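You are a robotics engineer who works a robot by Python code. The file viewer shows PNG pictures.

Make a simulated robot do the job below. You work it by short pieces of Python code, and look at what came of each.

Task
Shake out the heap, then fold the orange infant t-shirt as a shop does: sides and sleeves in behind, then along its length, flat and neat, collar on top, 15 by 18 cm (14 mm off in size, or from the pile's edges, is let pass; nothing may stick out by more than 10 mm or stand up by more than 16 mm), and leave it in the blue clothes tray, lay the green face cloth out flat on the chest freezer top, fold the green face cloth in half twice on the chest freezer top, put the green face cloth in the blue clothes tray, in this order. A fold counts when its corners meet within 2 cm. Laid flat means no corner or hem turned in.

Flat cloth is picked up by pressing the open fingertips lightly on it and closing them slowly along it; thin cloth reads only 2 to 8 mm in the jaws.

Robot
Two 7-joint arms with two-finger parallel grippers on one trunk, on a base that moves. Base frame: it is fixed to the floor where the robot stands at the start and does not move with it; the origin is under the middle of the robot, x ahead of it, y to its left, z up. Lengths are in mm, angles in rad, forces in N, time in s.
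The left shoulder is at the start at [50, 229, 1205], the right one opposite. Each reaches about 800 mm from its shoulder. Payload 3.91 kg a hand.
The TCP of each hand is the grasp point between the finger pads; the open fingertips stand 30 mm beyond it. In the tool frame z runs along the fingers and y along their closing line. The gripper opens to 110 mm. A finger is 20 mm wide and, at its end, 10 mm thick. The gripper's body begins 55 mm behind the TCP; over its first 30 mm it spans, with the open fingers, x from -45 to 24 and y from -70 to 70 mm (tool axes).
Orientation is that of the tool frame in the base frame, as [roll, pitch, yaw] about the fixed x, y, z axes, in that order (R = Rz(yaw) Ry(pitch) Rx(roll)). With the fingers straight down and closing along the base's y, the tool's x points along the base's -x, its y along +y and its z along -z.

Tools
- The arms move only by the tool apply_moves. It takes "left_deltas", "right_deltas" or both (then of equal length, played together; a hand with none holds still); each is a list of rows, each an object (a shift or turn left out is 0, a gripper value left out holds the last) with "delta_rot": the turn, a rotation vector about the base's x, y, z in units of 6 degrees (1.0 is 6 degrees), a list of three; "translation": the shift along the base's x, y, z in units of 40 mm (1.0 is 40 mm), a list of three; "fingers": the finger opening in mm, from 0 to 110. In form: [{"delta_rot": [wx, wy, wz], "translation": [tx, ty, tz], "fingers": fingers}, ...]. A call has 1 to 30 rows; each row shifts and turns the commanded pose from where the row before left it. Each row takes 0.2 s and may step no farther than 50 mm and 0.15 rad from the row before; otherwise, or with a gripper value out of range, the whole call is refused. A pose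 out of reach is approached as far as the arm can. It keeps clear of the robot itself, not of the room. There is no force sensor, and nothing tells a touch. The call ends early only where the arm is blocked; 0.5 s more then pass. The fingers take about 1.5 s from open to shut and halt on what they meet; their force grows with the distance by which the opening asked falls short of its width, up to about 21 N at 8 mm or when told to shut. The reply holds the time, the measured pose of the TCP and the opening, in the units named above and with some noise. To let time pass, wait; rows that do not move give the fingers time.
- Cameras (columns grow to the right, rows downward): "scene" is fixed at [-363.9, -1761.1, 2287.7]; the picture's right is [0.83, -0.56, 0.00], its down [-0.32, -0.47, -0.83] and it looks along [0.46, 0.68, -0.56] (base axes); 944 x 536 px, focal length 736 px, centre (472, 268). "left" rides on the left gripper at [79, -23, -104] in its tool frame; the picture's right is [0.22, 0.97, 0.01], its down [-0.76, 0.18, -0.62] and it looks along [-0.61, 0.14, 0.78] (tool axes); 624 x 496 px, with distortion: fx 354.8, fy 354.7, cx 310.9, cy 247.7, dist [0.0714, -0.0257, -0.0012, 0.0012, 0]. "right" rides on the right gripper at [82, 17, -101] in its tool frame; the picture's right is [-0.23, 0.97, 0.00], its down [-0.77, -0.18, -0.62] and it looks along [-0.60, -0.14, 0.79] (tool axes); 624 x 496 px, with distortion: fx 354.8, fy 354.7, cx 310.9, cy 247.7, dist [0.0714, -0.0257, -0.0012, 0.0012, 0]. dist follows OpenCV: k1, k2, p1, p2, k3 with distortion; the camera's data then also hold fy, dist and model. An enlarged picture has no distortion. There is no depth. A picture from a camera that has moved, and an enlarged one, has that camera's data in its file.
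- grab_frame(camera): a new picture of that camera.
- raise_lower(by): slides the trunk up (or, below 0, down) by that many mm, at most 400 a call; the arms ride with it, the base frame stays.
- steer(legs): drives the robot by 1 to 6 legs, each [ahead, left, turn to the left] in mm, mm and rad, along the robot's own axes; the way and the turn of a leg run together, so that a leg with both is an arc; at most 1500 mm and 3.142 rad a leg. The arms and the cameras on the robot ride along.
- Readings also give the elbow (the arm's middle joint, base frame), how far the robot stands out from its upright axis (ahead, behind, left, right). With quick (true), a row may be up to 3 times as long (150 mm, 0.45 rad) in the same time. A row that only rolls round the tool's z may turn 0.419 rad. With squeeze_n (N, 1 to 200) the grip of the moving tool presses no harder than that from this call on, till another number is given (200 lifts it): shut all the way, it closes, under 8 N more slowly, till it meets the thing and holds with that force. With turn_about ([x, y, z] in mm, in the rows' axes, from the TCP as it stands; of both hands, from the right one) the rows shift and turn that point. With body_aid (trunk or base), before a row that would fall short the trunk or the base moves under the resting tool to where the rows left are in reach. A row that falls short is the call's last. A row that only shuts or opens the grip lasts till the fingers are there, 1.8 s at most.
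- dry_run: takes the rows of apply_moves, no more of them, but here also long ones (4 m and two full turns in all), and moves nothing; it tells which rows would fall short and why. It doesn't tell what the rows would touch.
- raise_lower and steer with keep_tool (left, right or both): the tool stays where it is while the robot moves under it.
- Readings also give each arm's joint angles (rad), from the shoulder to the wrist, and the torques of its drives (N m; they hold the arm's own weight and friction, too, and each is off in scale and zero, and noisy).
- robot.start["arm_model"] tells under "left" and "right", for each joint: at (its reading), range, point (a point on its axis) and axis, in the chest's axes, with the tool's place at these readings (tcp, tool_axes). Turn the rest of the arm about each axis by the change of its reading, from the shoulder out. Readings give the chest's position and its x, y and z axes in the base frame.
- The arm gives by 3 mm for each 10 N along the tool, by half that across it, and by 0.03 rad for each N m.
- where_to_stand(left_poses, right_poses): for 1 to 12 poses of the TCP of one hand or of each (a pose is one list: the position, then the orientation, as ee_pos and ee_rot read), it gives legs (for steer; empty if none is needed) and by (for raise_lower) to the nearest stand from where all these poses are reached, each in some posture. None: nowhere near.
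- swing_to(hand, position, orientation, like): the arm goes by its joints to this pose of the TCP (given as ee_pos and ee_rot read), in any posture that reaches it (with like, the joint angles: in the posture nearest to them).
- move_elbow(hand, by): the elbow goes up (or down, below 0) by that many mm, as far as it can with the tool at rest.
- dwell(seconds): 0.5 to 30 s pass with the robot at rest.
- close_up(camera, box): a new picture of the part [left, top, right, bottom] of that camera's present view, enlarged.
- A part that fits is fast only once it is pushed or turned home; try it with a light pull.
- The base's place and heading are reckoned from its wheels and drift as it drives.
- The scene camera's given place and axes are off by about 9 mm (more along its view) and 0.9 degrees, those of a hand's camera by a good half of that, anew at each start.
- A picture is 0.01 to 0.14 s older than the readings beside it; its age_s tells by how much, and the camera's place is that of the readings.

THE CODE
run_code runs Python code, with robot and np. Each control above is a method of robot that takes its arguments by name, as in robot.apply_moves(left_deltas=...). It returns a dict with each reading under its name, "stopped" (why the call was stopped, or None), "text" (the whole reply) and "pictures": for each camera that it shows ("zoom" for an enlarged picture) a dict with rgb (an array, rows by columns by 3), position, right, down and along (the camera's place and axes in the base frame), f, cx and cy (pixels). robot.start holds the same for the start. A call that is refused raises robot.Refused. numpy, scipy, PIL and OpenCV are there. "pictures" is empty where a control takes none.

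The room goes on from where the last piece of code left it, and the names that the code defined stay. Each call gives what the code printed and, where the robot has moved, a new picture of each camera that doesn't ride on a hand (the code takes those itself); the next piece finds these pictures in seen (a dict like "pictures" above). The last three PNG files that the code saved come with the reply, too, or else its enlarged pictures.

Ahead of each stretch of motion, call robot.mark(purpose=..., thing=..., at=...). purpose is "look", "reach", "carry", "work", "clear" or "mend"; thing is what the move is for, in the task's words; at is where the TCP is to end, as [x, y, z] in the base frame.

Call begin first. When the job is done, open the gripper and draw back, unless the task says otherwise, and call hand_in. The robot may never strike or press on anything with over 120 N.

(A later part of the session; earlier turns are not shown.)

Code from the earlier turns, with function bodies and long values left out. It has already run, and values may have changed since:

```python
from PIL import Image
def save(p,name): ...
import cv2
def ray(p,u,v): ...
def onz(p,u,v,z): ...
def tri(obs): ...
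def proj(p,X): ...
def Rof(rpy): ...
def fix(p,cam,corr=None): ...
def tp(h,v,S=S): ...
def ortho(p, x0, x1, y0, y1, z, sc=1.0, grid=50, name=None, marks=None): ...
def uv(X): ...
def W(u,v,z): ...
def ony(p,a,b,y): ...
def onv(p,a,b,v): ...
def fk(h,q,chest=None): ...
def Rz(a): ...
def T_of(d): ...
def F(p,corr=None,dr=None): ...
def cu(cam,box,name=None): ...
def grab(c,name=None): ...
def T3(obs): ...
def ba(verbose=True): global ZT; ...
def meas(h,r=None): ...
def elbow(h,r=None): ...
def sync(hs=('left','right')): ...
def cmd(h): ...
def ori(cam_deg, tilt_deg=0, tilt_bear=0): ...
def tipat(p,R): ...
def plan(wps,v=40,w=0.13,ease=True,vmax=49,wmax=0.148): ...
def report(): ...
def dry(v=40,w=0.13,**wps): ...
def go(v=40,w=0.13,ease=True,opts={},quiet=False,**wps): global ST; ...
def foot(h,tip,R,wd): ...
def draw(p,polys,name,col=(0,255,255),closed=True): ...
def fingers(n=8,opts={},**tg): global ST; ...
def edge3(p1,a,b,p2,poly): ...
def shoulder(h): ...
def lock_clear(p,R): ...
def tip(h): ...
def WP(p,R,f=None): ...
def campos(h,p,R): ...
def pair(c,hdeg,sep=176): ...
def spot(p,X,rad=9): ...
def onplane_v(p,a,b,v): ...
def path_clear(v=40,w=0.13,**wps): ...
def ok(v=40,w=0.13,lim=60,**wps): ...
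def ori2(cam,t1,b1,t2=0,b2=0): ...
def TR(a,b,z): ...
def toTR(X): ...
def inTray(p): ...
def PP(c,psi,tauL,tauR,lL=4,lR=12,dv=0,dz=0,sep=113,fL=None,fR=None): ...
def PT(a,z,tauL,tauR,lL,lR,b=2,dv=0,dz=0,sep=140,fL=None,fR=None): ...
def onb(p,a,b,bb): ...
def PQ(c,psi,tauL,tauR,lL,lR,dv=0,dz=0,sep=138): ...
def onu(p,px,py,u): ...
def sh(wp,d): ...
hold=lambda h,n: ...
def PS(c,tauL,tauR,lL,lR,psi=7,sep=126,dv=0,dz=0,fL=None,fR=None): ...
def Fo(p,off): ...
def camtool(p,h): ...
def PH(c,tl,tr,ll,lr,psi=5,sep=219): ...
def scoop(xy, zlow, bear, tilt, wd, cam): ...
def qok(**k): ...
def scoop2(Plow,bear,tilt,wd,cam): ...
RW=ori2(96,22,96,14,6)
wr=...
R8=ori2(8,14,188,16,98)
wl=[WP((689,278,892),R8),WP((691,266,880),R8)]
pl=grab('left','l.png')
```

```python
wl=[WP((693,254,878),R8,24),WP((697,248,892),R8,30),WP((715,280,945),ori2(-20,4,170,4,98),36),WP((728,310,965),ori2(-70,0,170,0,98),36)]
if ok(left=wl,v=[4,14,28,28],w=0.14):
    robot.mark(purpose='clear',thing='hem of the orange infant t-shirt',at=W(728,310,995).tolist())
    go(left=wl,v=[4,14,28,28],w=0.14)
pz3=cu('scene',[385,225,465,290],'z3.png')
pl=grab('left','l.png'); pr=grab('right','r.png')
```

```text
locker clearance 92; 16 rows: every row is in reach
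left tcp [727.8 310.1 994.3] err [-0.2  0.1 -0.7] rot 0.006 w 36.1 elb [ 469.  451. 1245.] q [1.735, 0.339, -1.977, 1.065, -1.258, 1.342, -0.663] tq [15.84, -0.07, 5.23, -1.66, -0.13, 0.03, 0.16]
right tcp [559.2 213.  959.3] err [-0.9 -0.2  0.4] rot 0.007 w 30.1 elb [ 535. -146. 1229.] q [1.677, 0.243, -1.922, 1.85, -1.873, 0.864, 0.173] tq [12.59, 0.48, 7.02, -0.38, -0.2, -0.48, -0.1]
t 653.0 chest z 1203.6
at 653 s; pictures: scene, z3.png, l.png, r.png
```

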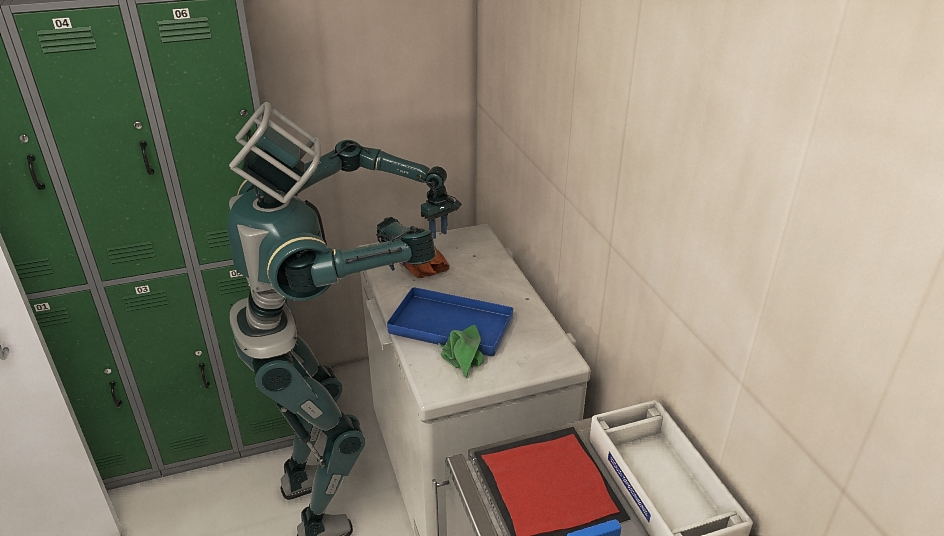

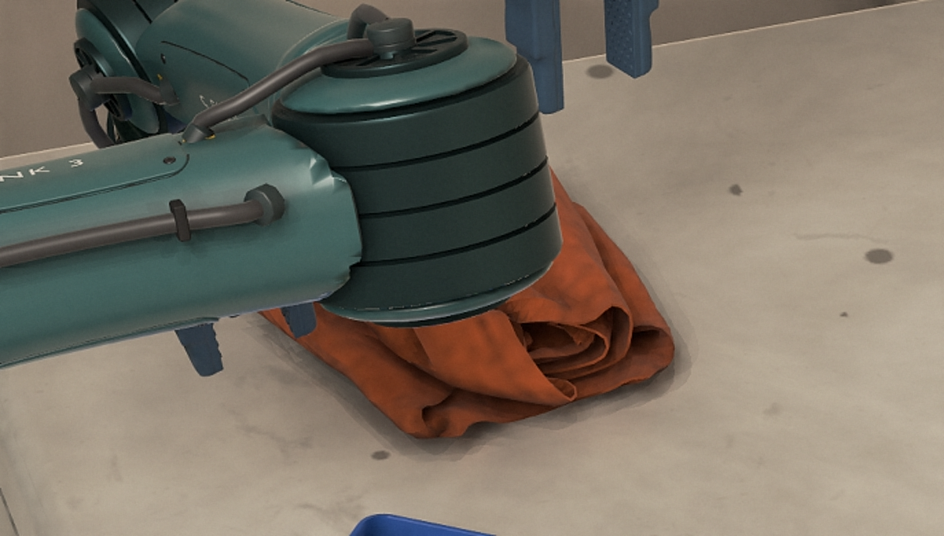

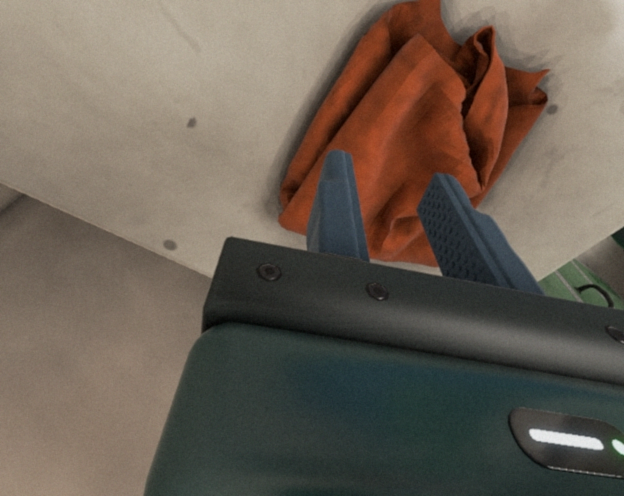

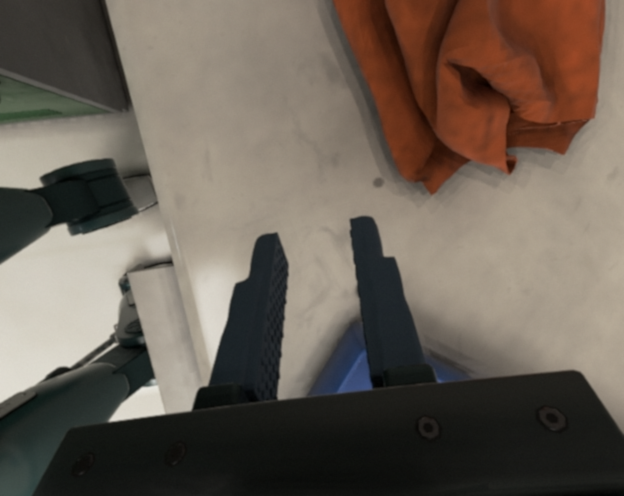

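```python
pl2=cu('left',[260,0,580,290],'l2.png')
pr2=cu('right',[330,0,624,220],'r2.png')
pz4=cu('scene',[408,245,456,283],'z4.png')
```

```text
at 653 s; pictures: l2.png, r2.png, z4.png
```

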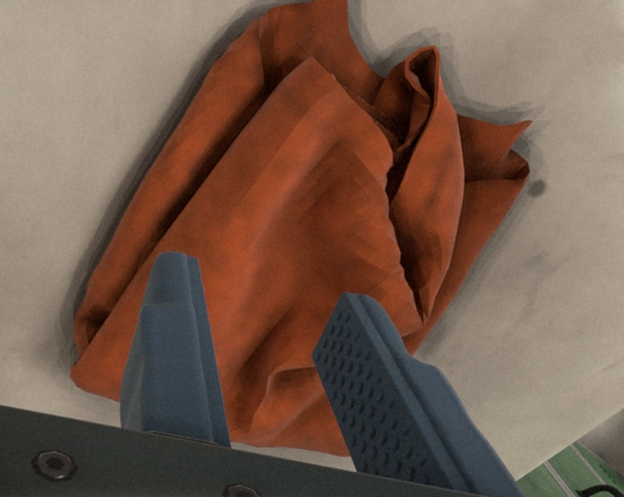

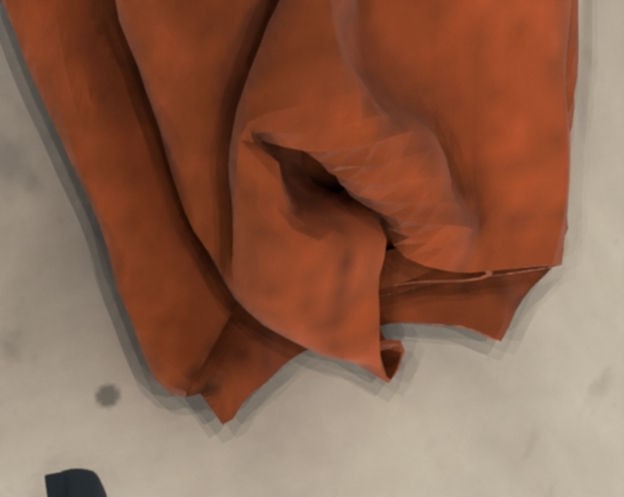

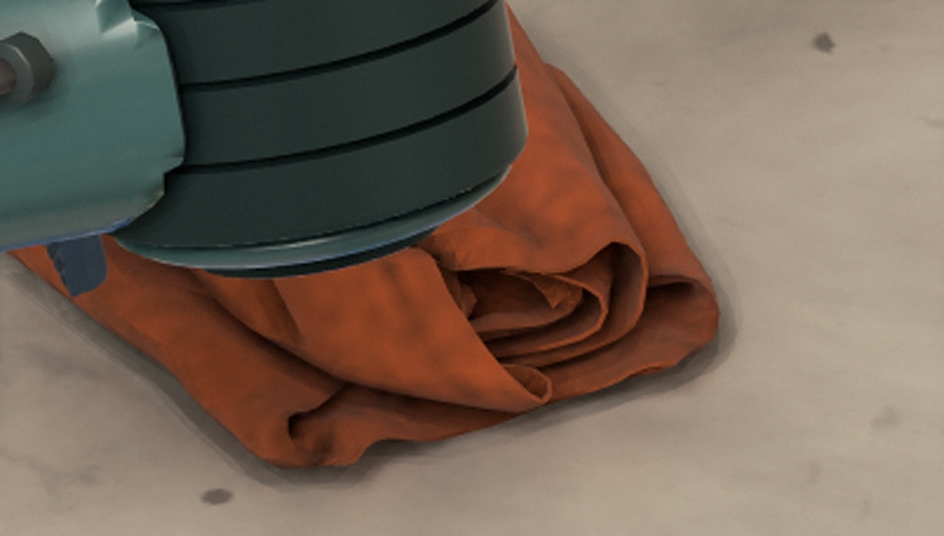

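```python
for n_,a,b in [('near hem corner',(423,322),(248,135)),('far hem corner',(313,57),(560,263)),('flap tip',(436,47),(390,380)),('near tab',(530,121),(226,423)),('dot',(537,188),(107,396)),('near sh',(527,175),(187,394)),('flap edge',(391,205),(384,240))]:
    print(n_,T3([(pl2,*a),(pr2,*b)]))
print('far corner L/S',T3([(pl2,313,57),(pz4,625,243)]),'tip',T3([(pl2,436,47),(pz4,535,408)]),'dot',T3([(pl2,537,188),(pz4,216,496)]))
ortho(F(pl),560,800,200,440,875,2.8,grid=20,name='ol.png');
ortho(F(pr),560,800,200,440,875,2.8,grid=20,name='or.png');
```

```text
near hem corner (array([644.8, 299.6, 900.8]), [2.9, 2.9])
far hem corner (array([734.3, 259.8, 890.2]), [1.9, 1.9])
flap tip (array([698.3, 235.6, 872.3]), [2.7, 2.7])
near tab (array([650.8, 231.5, 866.9]), [3.6, 3.6])
dot (array([620.5, 243.6, 855.1]), [3.6, 3.6])
near sh (array([638.3, 242.8, 870.8]), [4.5, 4.5])
flap edge (array([682.9, 274.9, 893.2]), [4.7, 4.7])
far corner L/S (array([729.7, 263.2, 885.7]), [3.5, 3.5]) tip (array([694.5, 237.2, 862.2]), [0.2, 0.2]) dot (array([615.8, 246.6, 847.5]), [0.3, 0.3])
at 653 s; pictures: ol.png, or.png
```

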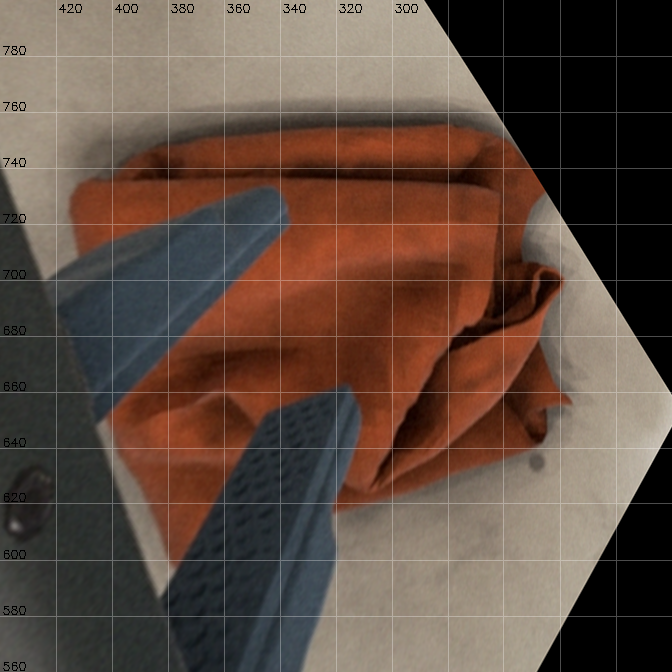

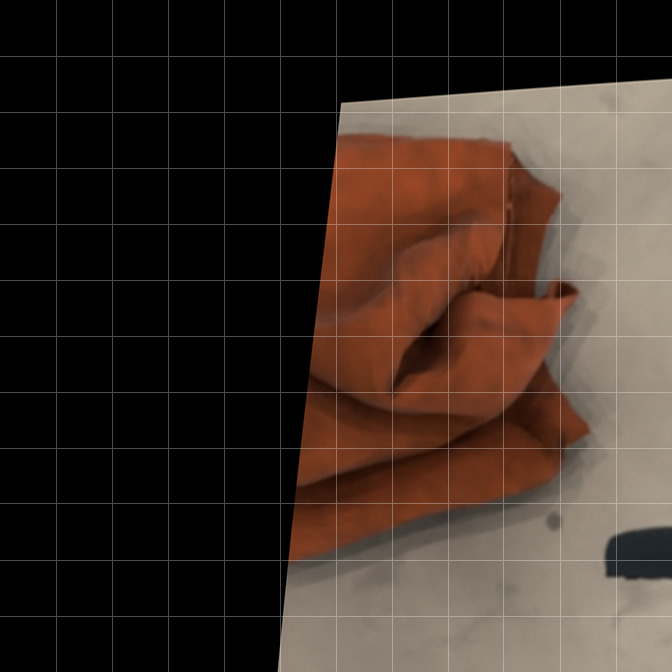

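```python
RC=ori2(98,16,98,2,8)
wl=[WP((742,325,975),ori2(-76,0,170,4,8),36),WP((760,345,980),ori2(-80,0,170,8,8),36)]
wr=[WP((605,255,945),ori2(97,20,97,8,7),30),WP((648,300,925),RC,30)]
if ok(left=wl,right=wr,v=26):
    robot.mark(purpose='mend',thing='near hem corner of the orange infant t-shirt',at=W(649,300,914).tolist())
    go(left=wl,right=wr,v=26)
pl=grab('left','l.png'); pr=grab('right','r.png')
pz4=cu('scene',[398,235,466,287],'z4.png')
```

```text
locker clearance 87; 6 rows: every row is in reach
left tcp [ 754.5  343.6 1008.5] err [-1.4 -0.8 -1.2] rot 0.007 w 36.1 elb [ 460.  467. 1250.] q [1.754, 0.4, -1.97, 1.068, -1.346, 1.257, -0.866] tq [16.48, 0.16, 5.45, -1.95, -0.12, -0.12, 0.13]
right tcp [647.2 291.1 954.4] err [-0.9 -0.5  0.6] rot 0.004 w 30.1 elb [ 523.  -30. 1190.] q [1.539, -0.133, -1.777, 0.977, -1.363, 1.131, -0.546] tq [14.28, -0.08, 6.24, -0.57, 0.23, -0.34, -0.15]
t 654.8 chest z 1203.6
at 655 s; pictures: scene, l.png, r.png, z4.png
```

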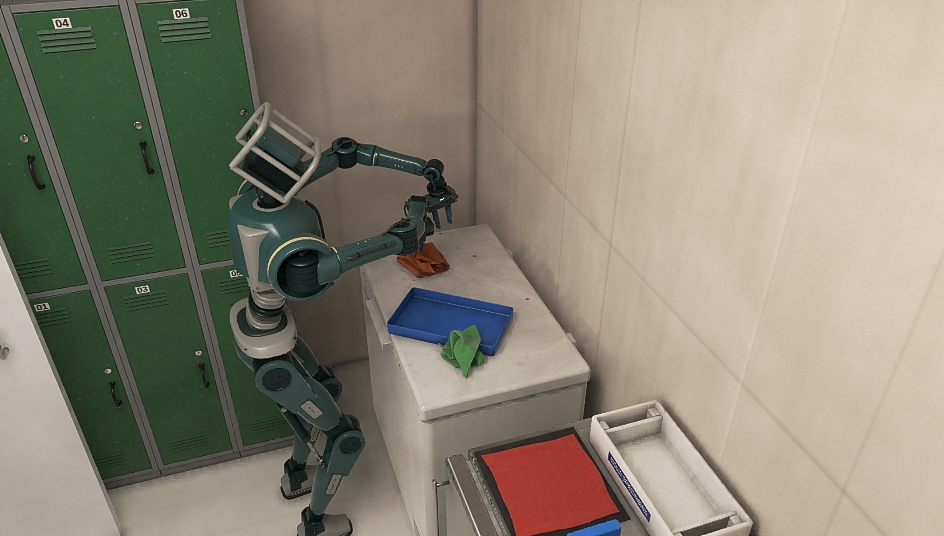

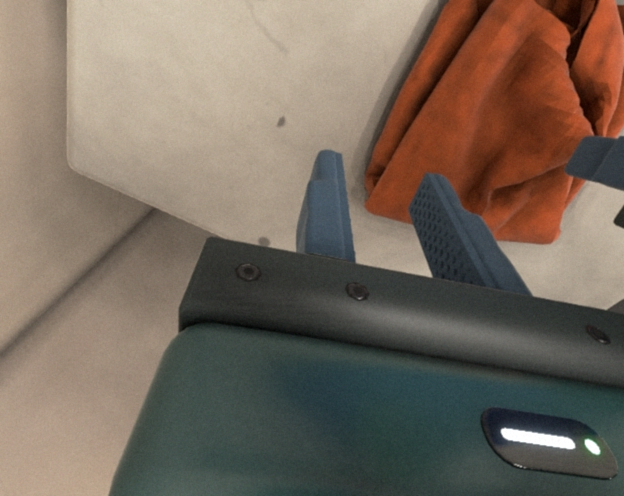

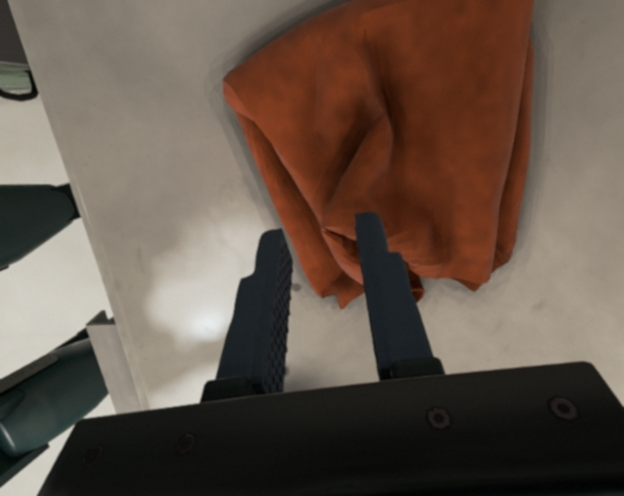

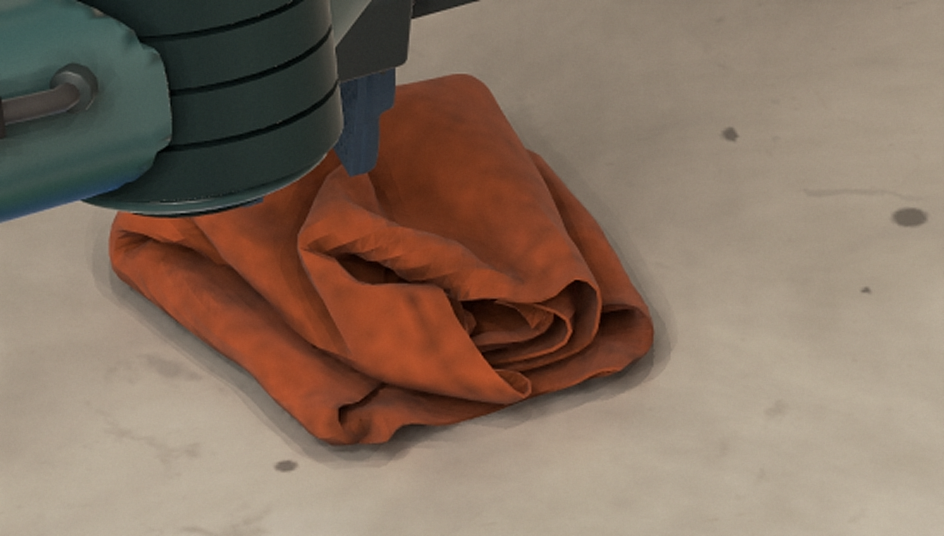

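```python
print(T3([(pr,324,230),(pz4,303,246)]),T3([(pr,388,122),(pz4,345,168)]),T3([(pr,225,82),(pz4,112,235)]))
qC=np.array([653,306,885.])
draw(pr,foot('right',qC,RC,30),'d1.png')
go(right=[WP(qC,RC,30)],v=14,quiet=True)
fingers(6,right=0)
pr=grab('right','r.png'); pz4=cu('scene',[398,235,466,287],'z4.png')
```

```text
(array([643. , 296.6, 899. ]), [4.8, 4.8]) (array([673.2, 345.5, 895.9]), [6.9, 6.9]) (array([594.8, 371.2, 865.6]), [5.8, 5.8])
left tcp [ 754.4  343.6 1008.4] err [-1.5 -0.8 -1.3] rot 0.007 w 36.1 elb [ 460.  467. 1250.] q [1.756, 0.4, -1.97, 1.068, -1.346, 1.257, -0.866] tq [16.59, 0.0, 5.44, -2.19, -0.15, -0.13, 0.1]
right tcp [652.3 297.8 914. ] err [-0.9  0.1  0.2] rot 0.003 w 2.9 elb [ 516.  -13. 1165.] q [1.456, -0.19, -1.801, 0.855, -1.384, 1.089, -0.609] tq [14.59, -0.76, 5.53, -0.37, 0.16, -0.37, -0.12]
t 663.1 chest z 1203.6
at 663 s; pictures: scene, d1.png, r.png, z4.png
```

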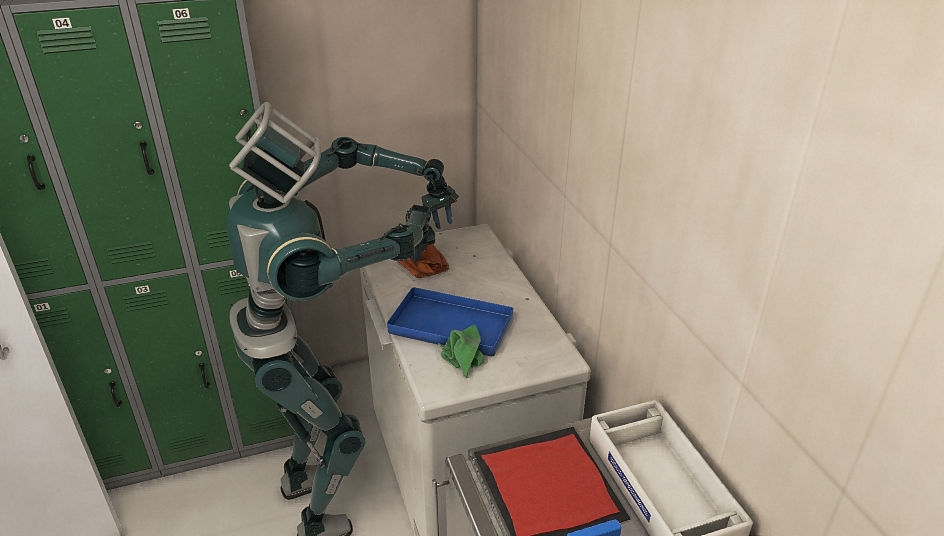

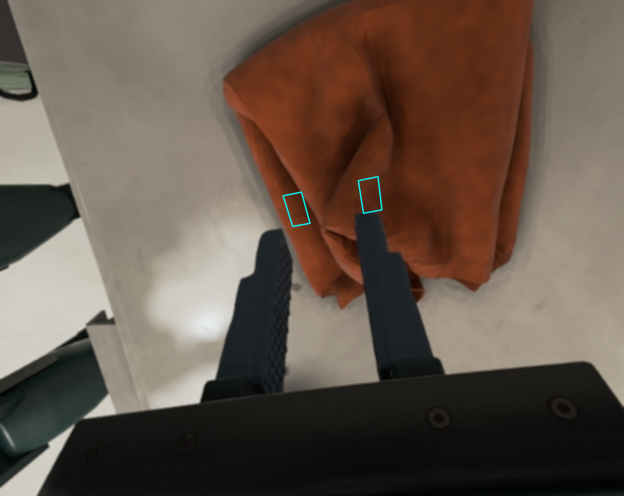

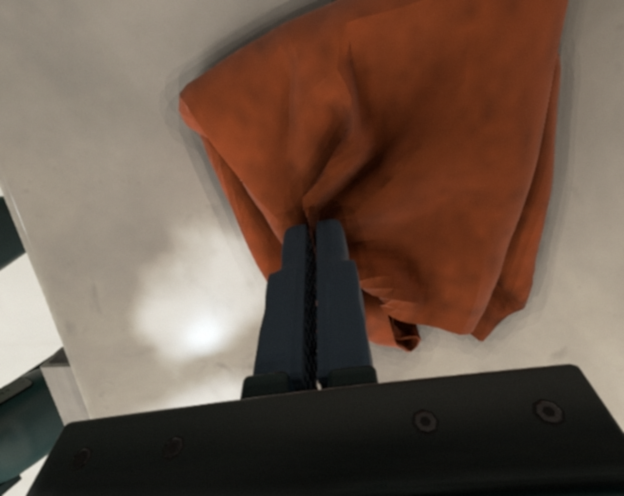

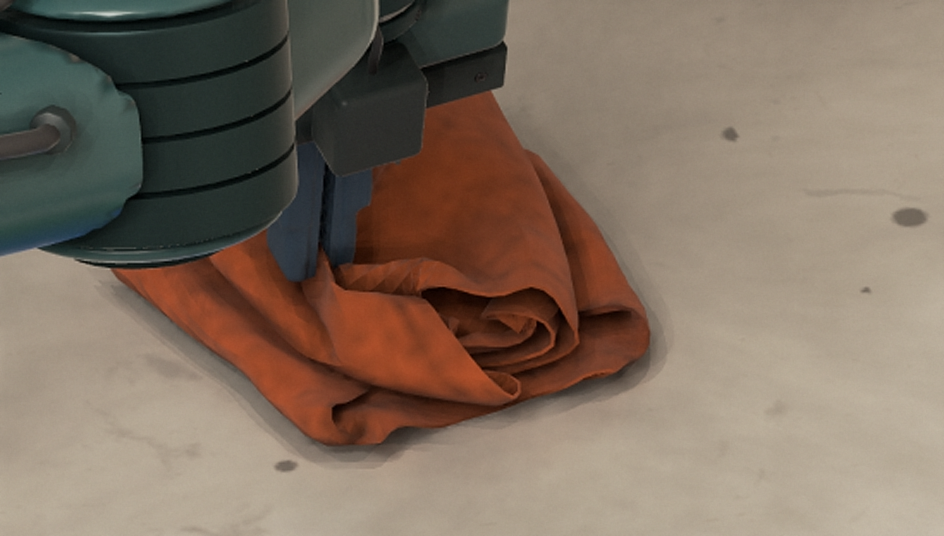

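```python
wr=[WP((650,298,896),RC),WP((645,268,890),RC)]
robot.mark(purpose='mend',thing='near hem corner of the orange infant t-shirt',at=W(645,260,918).tolist())
if ok(right=wr,v=12): go(right=wr,v=12)
pl=grab('left','l.png'); pr=grab('right','r.png'); pz4=cu('scene',[398,235,466,287],'z4.png')
```

```text
locker clearance 999; 5 rows: every row is in reach
left tcp [ 754.4  343.7 1008.4] err [-1.5 -0.7 -1.3] rot 0.006 w 36.1 elb [ 460.  467. 1250.] q [1.754, 0.4, -1.97, 1.068, -1.346, 1.257, -0.866] tq [16.54, -0.21, 5.57, -2.23, -0.14, -0.13, 0.11]
right tcp [644.5 259.3 919. ] err [-0.6 -0.4  0.2] rot 0.003 w 2.9 elb [ 530.  -61. 1176.] q [1.496, -0.03, -1.819, 1.101, -1.414, 1.058, -0.522] tq [14.31, 0.25, 6.1, -0.18, 0.03, -0.46, -0.08]
t 664.6 chest z 1203.6
at 665 s; pictures: scene, l.png, r.png, z4.png
```

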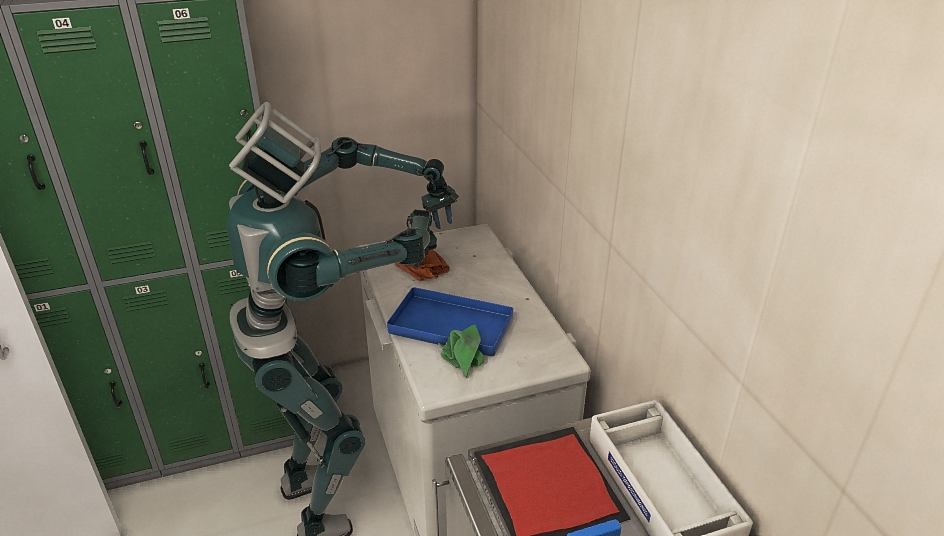

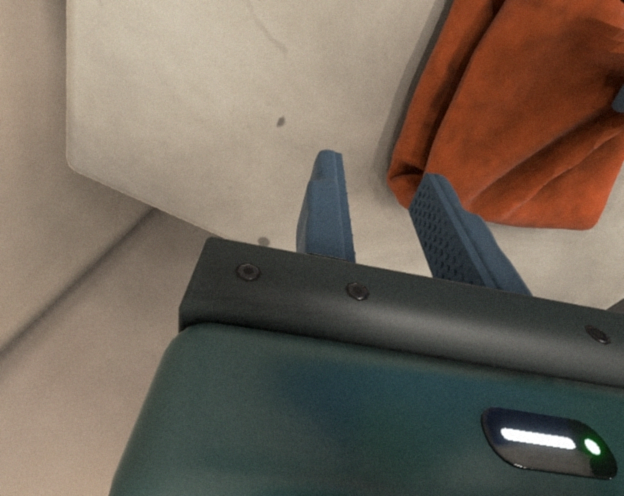

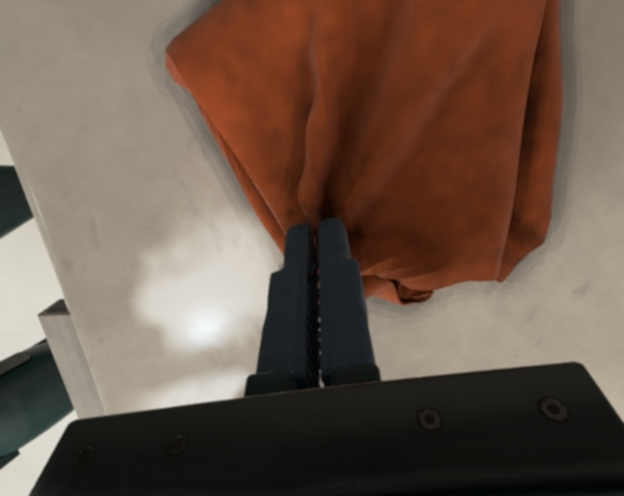

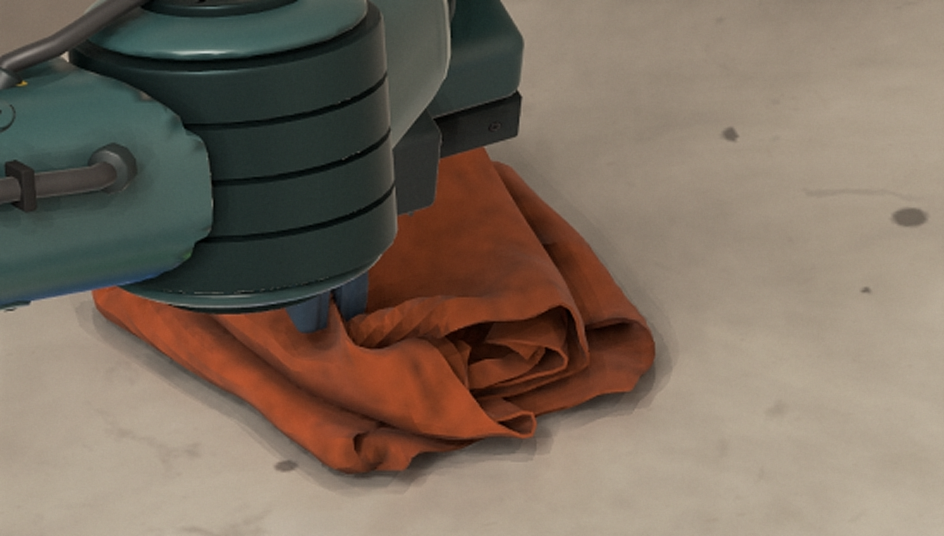

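```python
wr=[WP((643,268,884),RC,0),WP((642,268,885),RC,20),WP((645,258,912),ori2(98,20,98,2,8),28),WP((672,215,925),ori2(98,42,98,0,8),44)]
wl=[(None,None,None),(None,None,None),WP((752,345,980),ori2(-80,0,170,6,8),36),WP((735,335,985),ori2(-80,0,170,2,8),36)]
if ok(left=wl,right=wr,v=[8,1.5,16,24],w=0.14):
    robot.mark(purpose='mend',thing='hem flaps of the orange infant t-shirt',at=W(675,195,947).tolist())
    go(left=wl,right=wr,v=[8,1.5,16,24],w=0.14)
pl=grab('left','l.png'); pr=grab('right','r.png'); pz4=cu('scene',[398,235,466,287],'z4.png')
```

```text
locker clearance 87; 8 rows: every row is in reach
left tcp [ 732.7  334.3 1014. ] err [-1.3 -0.6 -1. ] rot 0.003 w 36.1 elb [ 461.  466. 1252.] q [1.763, 0.393, -1.955, 1.079, -1.286, 1.361, -0.862] tq [16.67, 0.38, 5.34, -2.09, -0.1, -0.02, 0.08]
right tcp [674.4 194.3 947.5] err [-0.4 -0.8  0.2] rot 0.002 w 44.0 elb [ 523. -176. 1133.] q [1.33, 0.344, -1.56, 1.267, -1.203, 0.908, -0.911] tq [15.14, -0.5, 6.83, 1.1, 0.35, -0.52, -0.08]
t 666.8 chest z 1203.6
at 667 s; pictures: scene, l.png, r.png, z4.png
```

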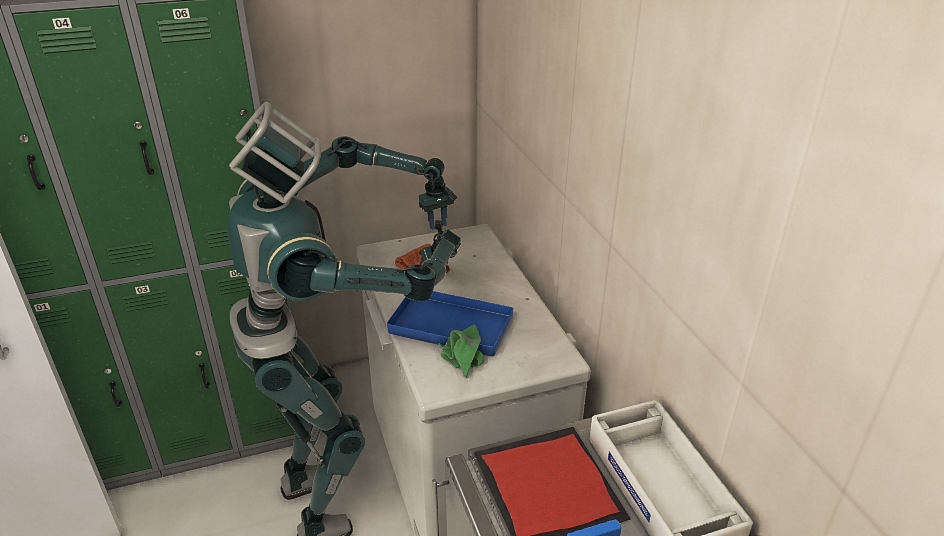

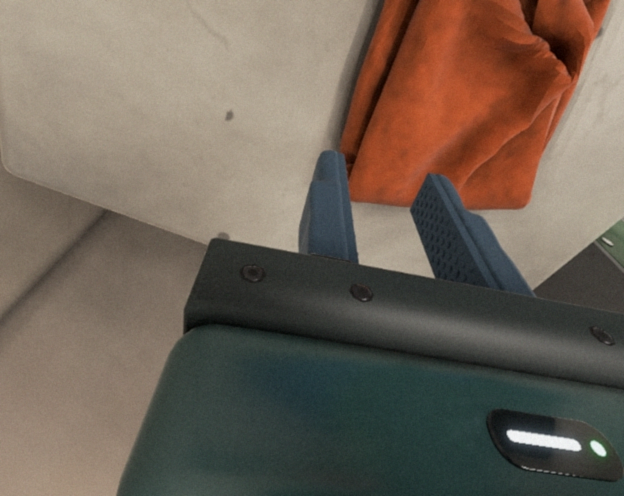

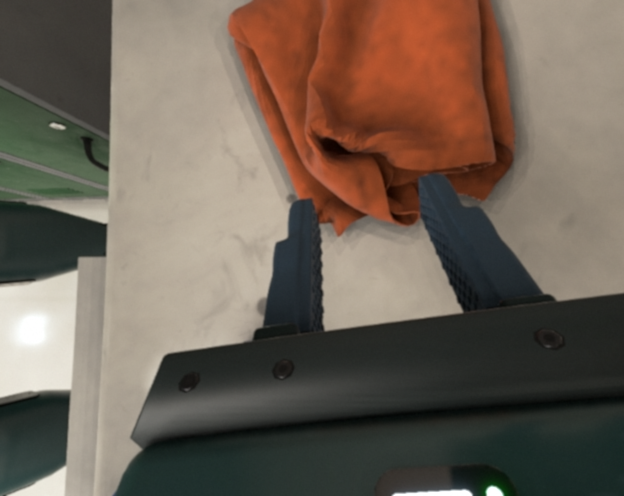

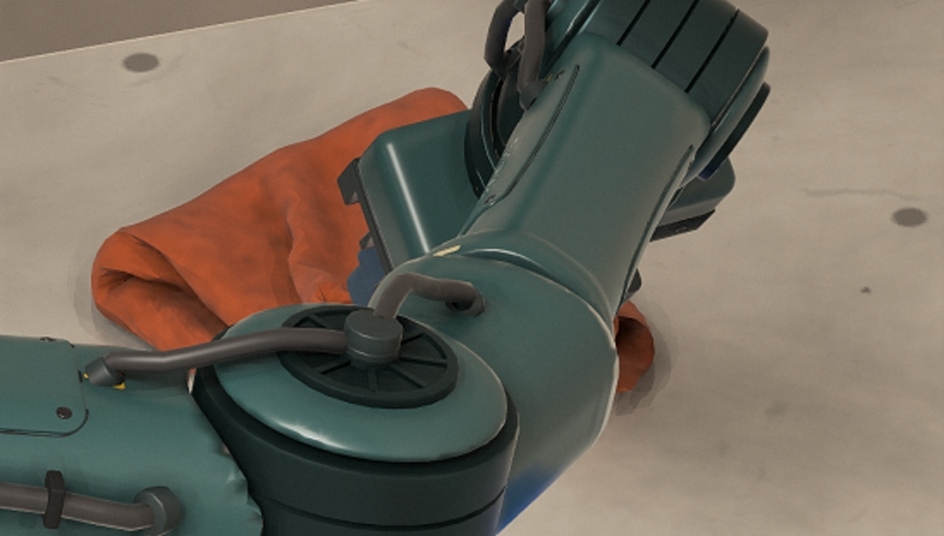

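```python
from scipy import ndimage as ndi
def sweep(A,B,x0,x1,y0,y1,zs,sc=1.5,sig=5,hp=5):
    def tex(p,z):
        g=ortho(p,x0,x1,y0,y1,z,sc,grid=0).astype(np.float32)
        g=np.log(g[...,0]+g[...,1]+g[...,2]+20)
        return ndi.gaussian_filter(g,1.0)-ndi.gaussian_filter(g,hp*sc)
    S=[]
    for z in zs:
        a=tex(A,z); b=tex(B,z); f=lambda x: ndi.gaussian_filter(x,sig*sc)
        S.append(f(a*b)/np.sqrt(f(a*a)*f(b*b)+1e-10))
    S=np.array(S); return np.array(zs)[S.argmax(0)],S.max(0)
def showh(Z,C,x0,x1,y0,y1,sc,name,zlo=848,zhi=900,step=15,thr=0.45):
    im=cv2.applyColorMap(np.clip((Z-zlo)/(zhi-zlo)*255,0,255).astype(np.uint8),cv2.COLORMAP_JET)[...,::-1].copy()
    im[C<thr]=128
    k=3.2/sc; im=cv2.resize(im,None,fx=k,fy=k,interpolation=cv2.INTER_NEAREST)
    for x in np.arange(x0+10,x1,step):
        for y in np.arange(y0+10,y1,step):
            i=int((x1-x)*sc); j=int((y1-y)*sc)
            if C[i,j]>=thr: cv2.putText(im,str(int(Z[i,j]-850)),(int(j*k)-8,int(i*k)+4),0,0.42,(0,0,0),1)
    Image.fromarray(im).save(name)
print(T3([(pl,600,33),(pr,293,199)]),onz(F(pl),600,33,850),onz(F(pr),293,199,852))
box=(570,780,200,420)
Z,C=sweep(F(pl),Fo(pr,(4,-3,2)),*box,np.arange(846,906,1.5))
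showh(Z,C,*box,1.5,'h.png')
pr2=cu('right',[260,60,540,270],'r2.png')
ortho(F(pr),*box,875,3.2,grid=20,name='or.png');
```

```text
(array([620.2, 241.4, 851.2]), [5.9, 5.9]) [614.91319935 245.49950603 850.        ] [624.1556067  236.42108884 852.        ]
at 667 s; pictures: h.png, r2.png, or.png
```

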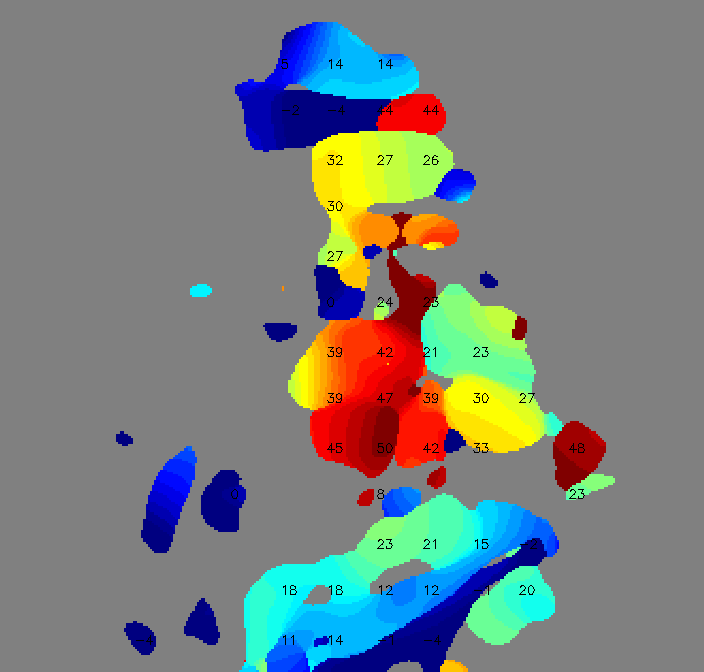

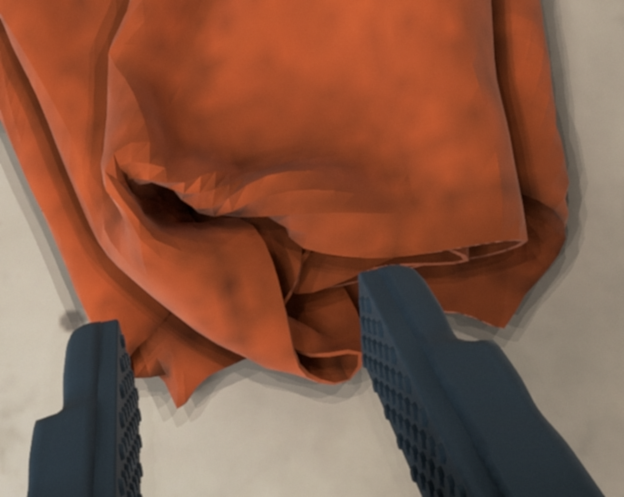

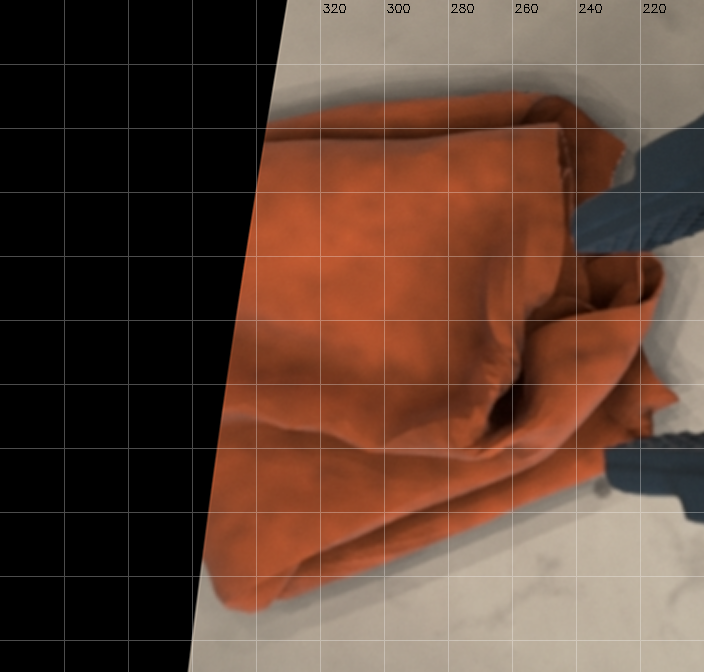

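```python
def axes(th): a=np.radians(th); return np.array([np.cos(a),np.sin(a),0]),np.array([np.sin(a),-np.cos(a),0])
def pairE(c,th,sep,z,aL=0,aR=0,lL=0,lR=0,fL=None,fR=None,dz=0):
    # edge pinches (closing along the axis). a>0: fingers point along +axis (toward hem); l>0: fingers point inward
    ax,lat=axes(th); c=np.array([c[0],c[1],z],float)
    RL=ori2(th-90,aL,th,lL,th+90); RR=ori2(th+90,aR,th,lR,th-90)
    return WP(c+lat*sep/2,RL,fL),WP(c-lat*sep/2+[0,0,dz],RR,fR)
for th in (120,128,136):
    ax,lat=axes(th)
    for c in [(640,400),(620,390),(620,365),(640,365),(610,340),(635,340)]:
        out=[]
        for l_ in (0,8,16):
            L,R_=pairE(c,th,84,852,0,0,l_,l_); out.append(lock_clear(L[0],L[1])[0])
        c2=np.array(c)-277*ax[:2]; l2=c2+42*lat[:2]; r2=c2-42*lat[:2]; r1=np.array(c)-42*lat[:2]
        N=np.array(c)-325*ax[:2]; sh=N+15*ax[:2]-65*lat[:2]
        print(th,c,'clr',out,'r1',r1.round(),round(np.linalg.norm(r1-[231,-117])),'endL',round(np.linalg.norm(l2-[181,338])),'endR',round(np.linalg.norm(r2-[231,-117])),'N',N.round(),'rim',round((sh-[590,152])@[0.62,0.785]))
```

```text
120 (640, 400) clr [63, 71, 80] r1 [604. 379.] 620 endL 653 endR 572 N [802. 119.] rim 51
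120 (620, 390) clr [59, 65, 73] r1 [584. 369.] 600 endL 636 endR 549 N [782. 109.] rim 30
120 (620, 365) clr [63, 68, 75] r1 [584. 344.] 580 endL 643 endR 539 N [782.  84.] rim 11
120 (640, 365) clr [69, 75, 83] r1 [604. 344.] 593 endL 662 endR 557 N [802.  84.] rim 23
120 (610, 340) clr [65, 69, 75] r1 [574. 319.] 555 endL 642 endR 520 N [772.  59.] rim -15
120 (635, 340) clr [71, 77, 84] r1 [599. 319.] 570 endL 665 endR 543 N [797.  59.] rim 0
128 (640, 400) clr [62, 68, 76] r1 [607. 374.] 618 endL 675 endR 611 N [840. 144.] rim 89
128 (620, 390) clr [57, 62, 69] r1 [587. 364.] 598 endL 658 endR 588 N [820. 134.] rim 69
128 (620, 365) clr [61, 65, 71] r1 [587. 339.] 579 endL 664 endR 578 N [820. 109.] rim 49
128 (640, 365) clr [67, 72, 79] r1 [607. 339.] 591 endL 683 endR 596 N [840. 109.] rim 62
128 (610, 340) clr [63, 66, 71] r1 [577. 314.] 553 endL 661 endR 559 N [810.  84.] rim 23
128 (635, 340) clr [70, 74, 79] r1 [602. 314.] 569 endL 685 endR 582 N [835.  84.] rim 39
136 (640, 400) clr [60, 64, 71] r1 [611. 370.] 617 endL 695 endR 650 N [874. 174.] rim 130
136 (620, 390) clr [55, 59, 64] r1 [591. 360.] 597 endL 676 endR 627 N [854. 164.] rim 110
136 (620, 365) clr [59, 62, 67] r1 [591. 335.] 578 endL 681 endR 616 N [854. 139.] rim 90
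136 (640, 365) clr [65, 69, 74] r1 [611. 335.] 590 endL 701 endR 635 N [874. 139.] rim 103
136 (610, 340) clr [61, 63, 66] r1 [581. 310.] 552 endL 677 endR 597 N [844. 114.] rim 64
136 (635, 340) clr [68, 71, 75] r1 [606. 310.] 568 endL 701 endR 620 N [869. 114.] rim 80
at 667 s; pictures: none, as the robot has not moved
```

```python
RU=ori2(12,0,0,0,0)
wl=[WP((705,295,960),ori2(-35,0,0,0,0),36),WP((684,266,915),RU,36)]
wr=[WP((660,165,940),ori2(104,32,98,4,14),50),WP((625,130,955),ori2(108,18,98,8,18),60)]
if ok(left=wl,right=wr,v=28,w=0.14):
    robot.mark(purpose='mend',thing='hem of the orange infant t-shirt',at=W(684,265,904).tolist())
    go(left=wl,right=wr,v=28,w=0.14)
pl=grab('left','l.png'); pz4=cu('scene',[398,235,466,287],'z4.png')
qU=np.array([683,264,874.])
draw(pl,foot('left',qU+[0,0,10],RU,36),'d1.png')
```

```text
locker clearance 88; 13 rows: every row is in reach
left tcp [683.2 265.3 943.4] err [-0.8 -0.7 -1.6] rot 0.006 w 36.1 elb [ 471.  439. 1254.] q [1.78, 0.295, -2.164, 1.292, -1.203, 1.138, 0.965] tq [16.3, 1.07, 5.39, -2.0, -0.19, -0.07, 0.19]
right tcp [622.  119.4 983.6] err [-0.3 -0.2  0.6] rot 0.001 w 59.2 elb [ 516. -229. 1217.] q [1.639, 0.52, -1.787, 1.765, -1.55, 1.016, -0.55] tq [13.18, -0.14, 7.43, -0.57, 0.11, -0.46, -0.17]
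t 669.8 chest z 1202.3
at 670 s; pictures: scene, l.png, z4.png, d1.png
```

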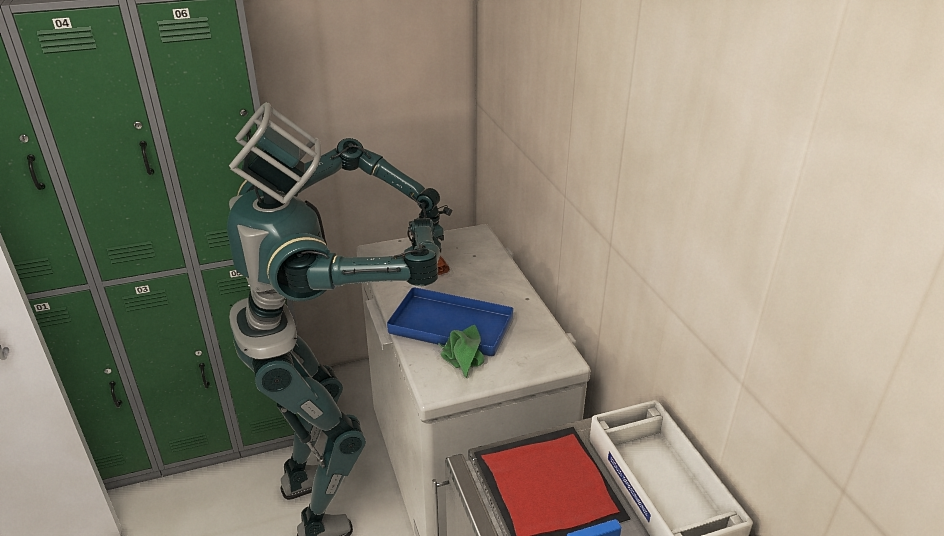

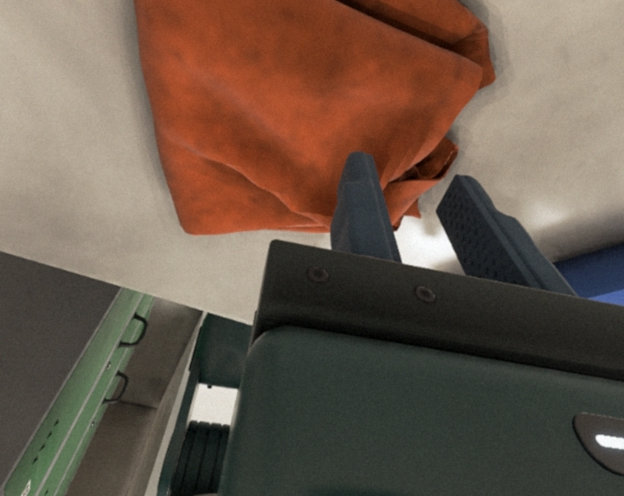

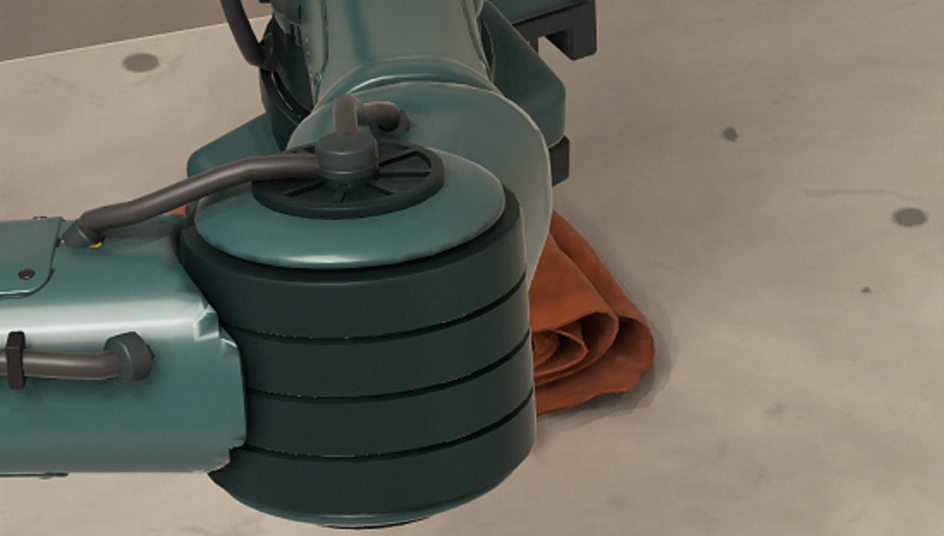

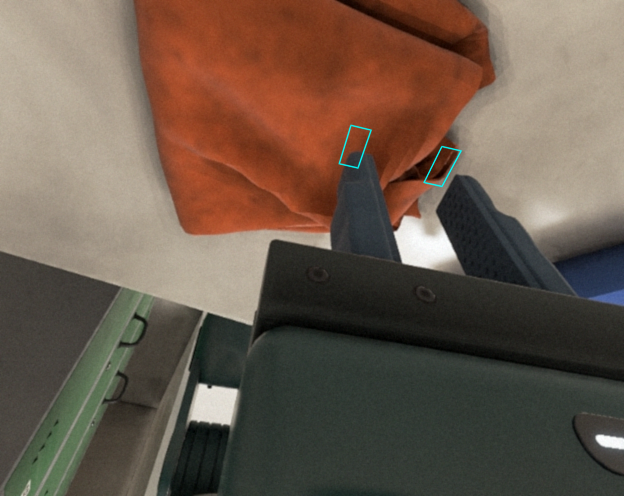

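```python
qU=np.array([692,264,871.])
go(left=[WP(qU+[-2,0,22],RU,38),WP(qU,RU,38)],v=14,quiet=True)
fingers(7,left=0)
wl=[WP((688,280,905),ori2(12,5,192,0,0)),WP((678,325,955),ori2(12,12,192,0,0))]
if ok(left=wl,v=20): go(left=wl,v=20)
pl=grab('left','l.png'); pr=grab('right','r.png')
```

```text
left tcp [691.  264.1 899.6] err [-1.   0.1 -1.4] rot 0.004 w 3.1 elb [ 479.  428. 1224.] q [1.679, 0.253, -2.176, 1.194, -1.229, 1.089, 0.935] tq [16.07, 0.13, 5.18, -2.25, -0.05, -0.01, 0.14]
right tcp [621.9 119.5 983.6] err [-0.5 -0.1  0.6] rot 0.003 w 59.2 elb [ 516. -229. 1217.] q [1.639, 0.518, -1.785, 1.763, -1.548, 1.016, -0.552] tq [13.29, 0.25, 7.35, -0.25, 0.05, -0.53, -0.13]
t 674.4 chest z 1202.3
locker clearance 87; 7 rows: every row is in reach
left tcp [683.4 326.  983.3] err [-0.7 -0.3 -1. ] rot 0.007 w 3.1 elb [ 462.  463. 1251.] q [1.77, 0.379, -2.091, 1.108, -1.054, 1.424, 0.71] tq [15.89, -0.46, 5.09, -2.61, 0.04, 0.23, 0.08]
right tcp [622.  119.3 983.5] err [-0.4 -0.3  0.5] rot 0.003 w 59.2 elb [ 516. -229. 1217.] q [1.639, 0.518, -1.785, 1.763, -1.548, 1.016, -0.552] tq [13.34, 0.07, 7.3, -0.25, 0.03, -0.53, -0.12]
t 676.4 chest z 1202.3
at 677 s; pictures: scene, l.png, r.png
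```

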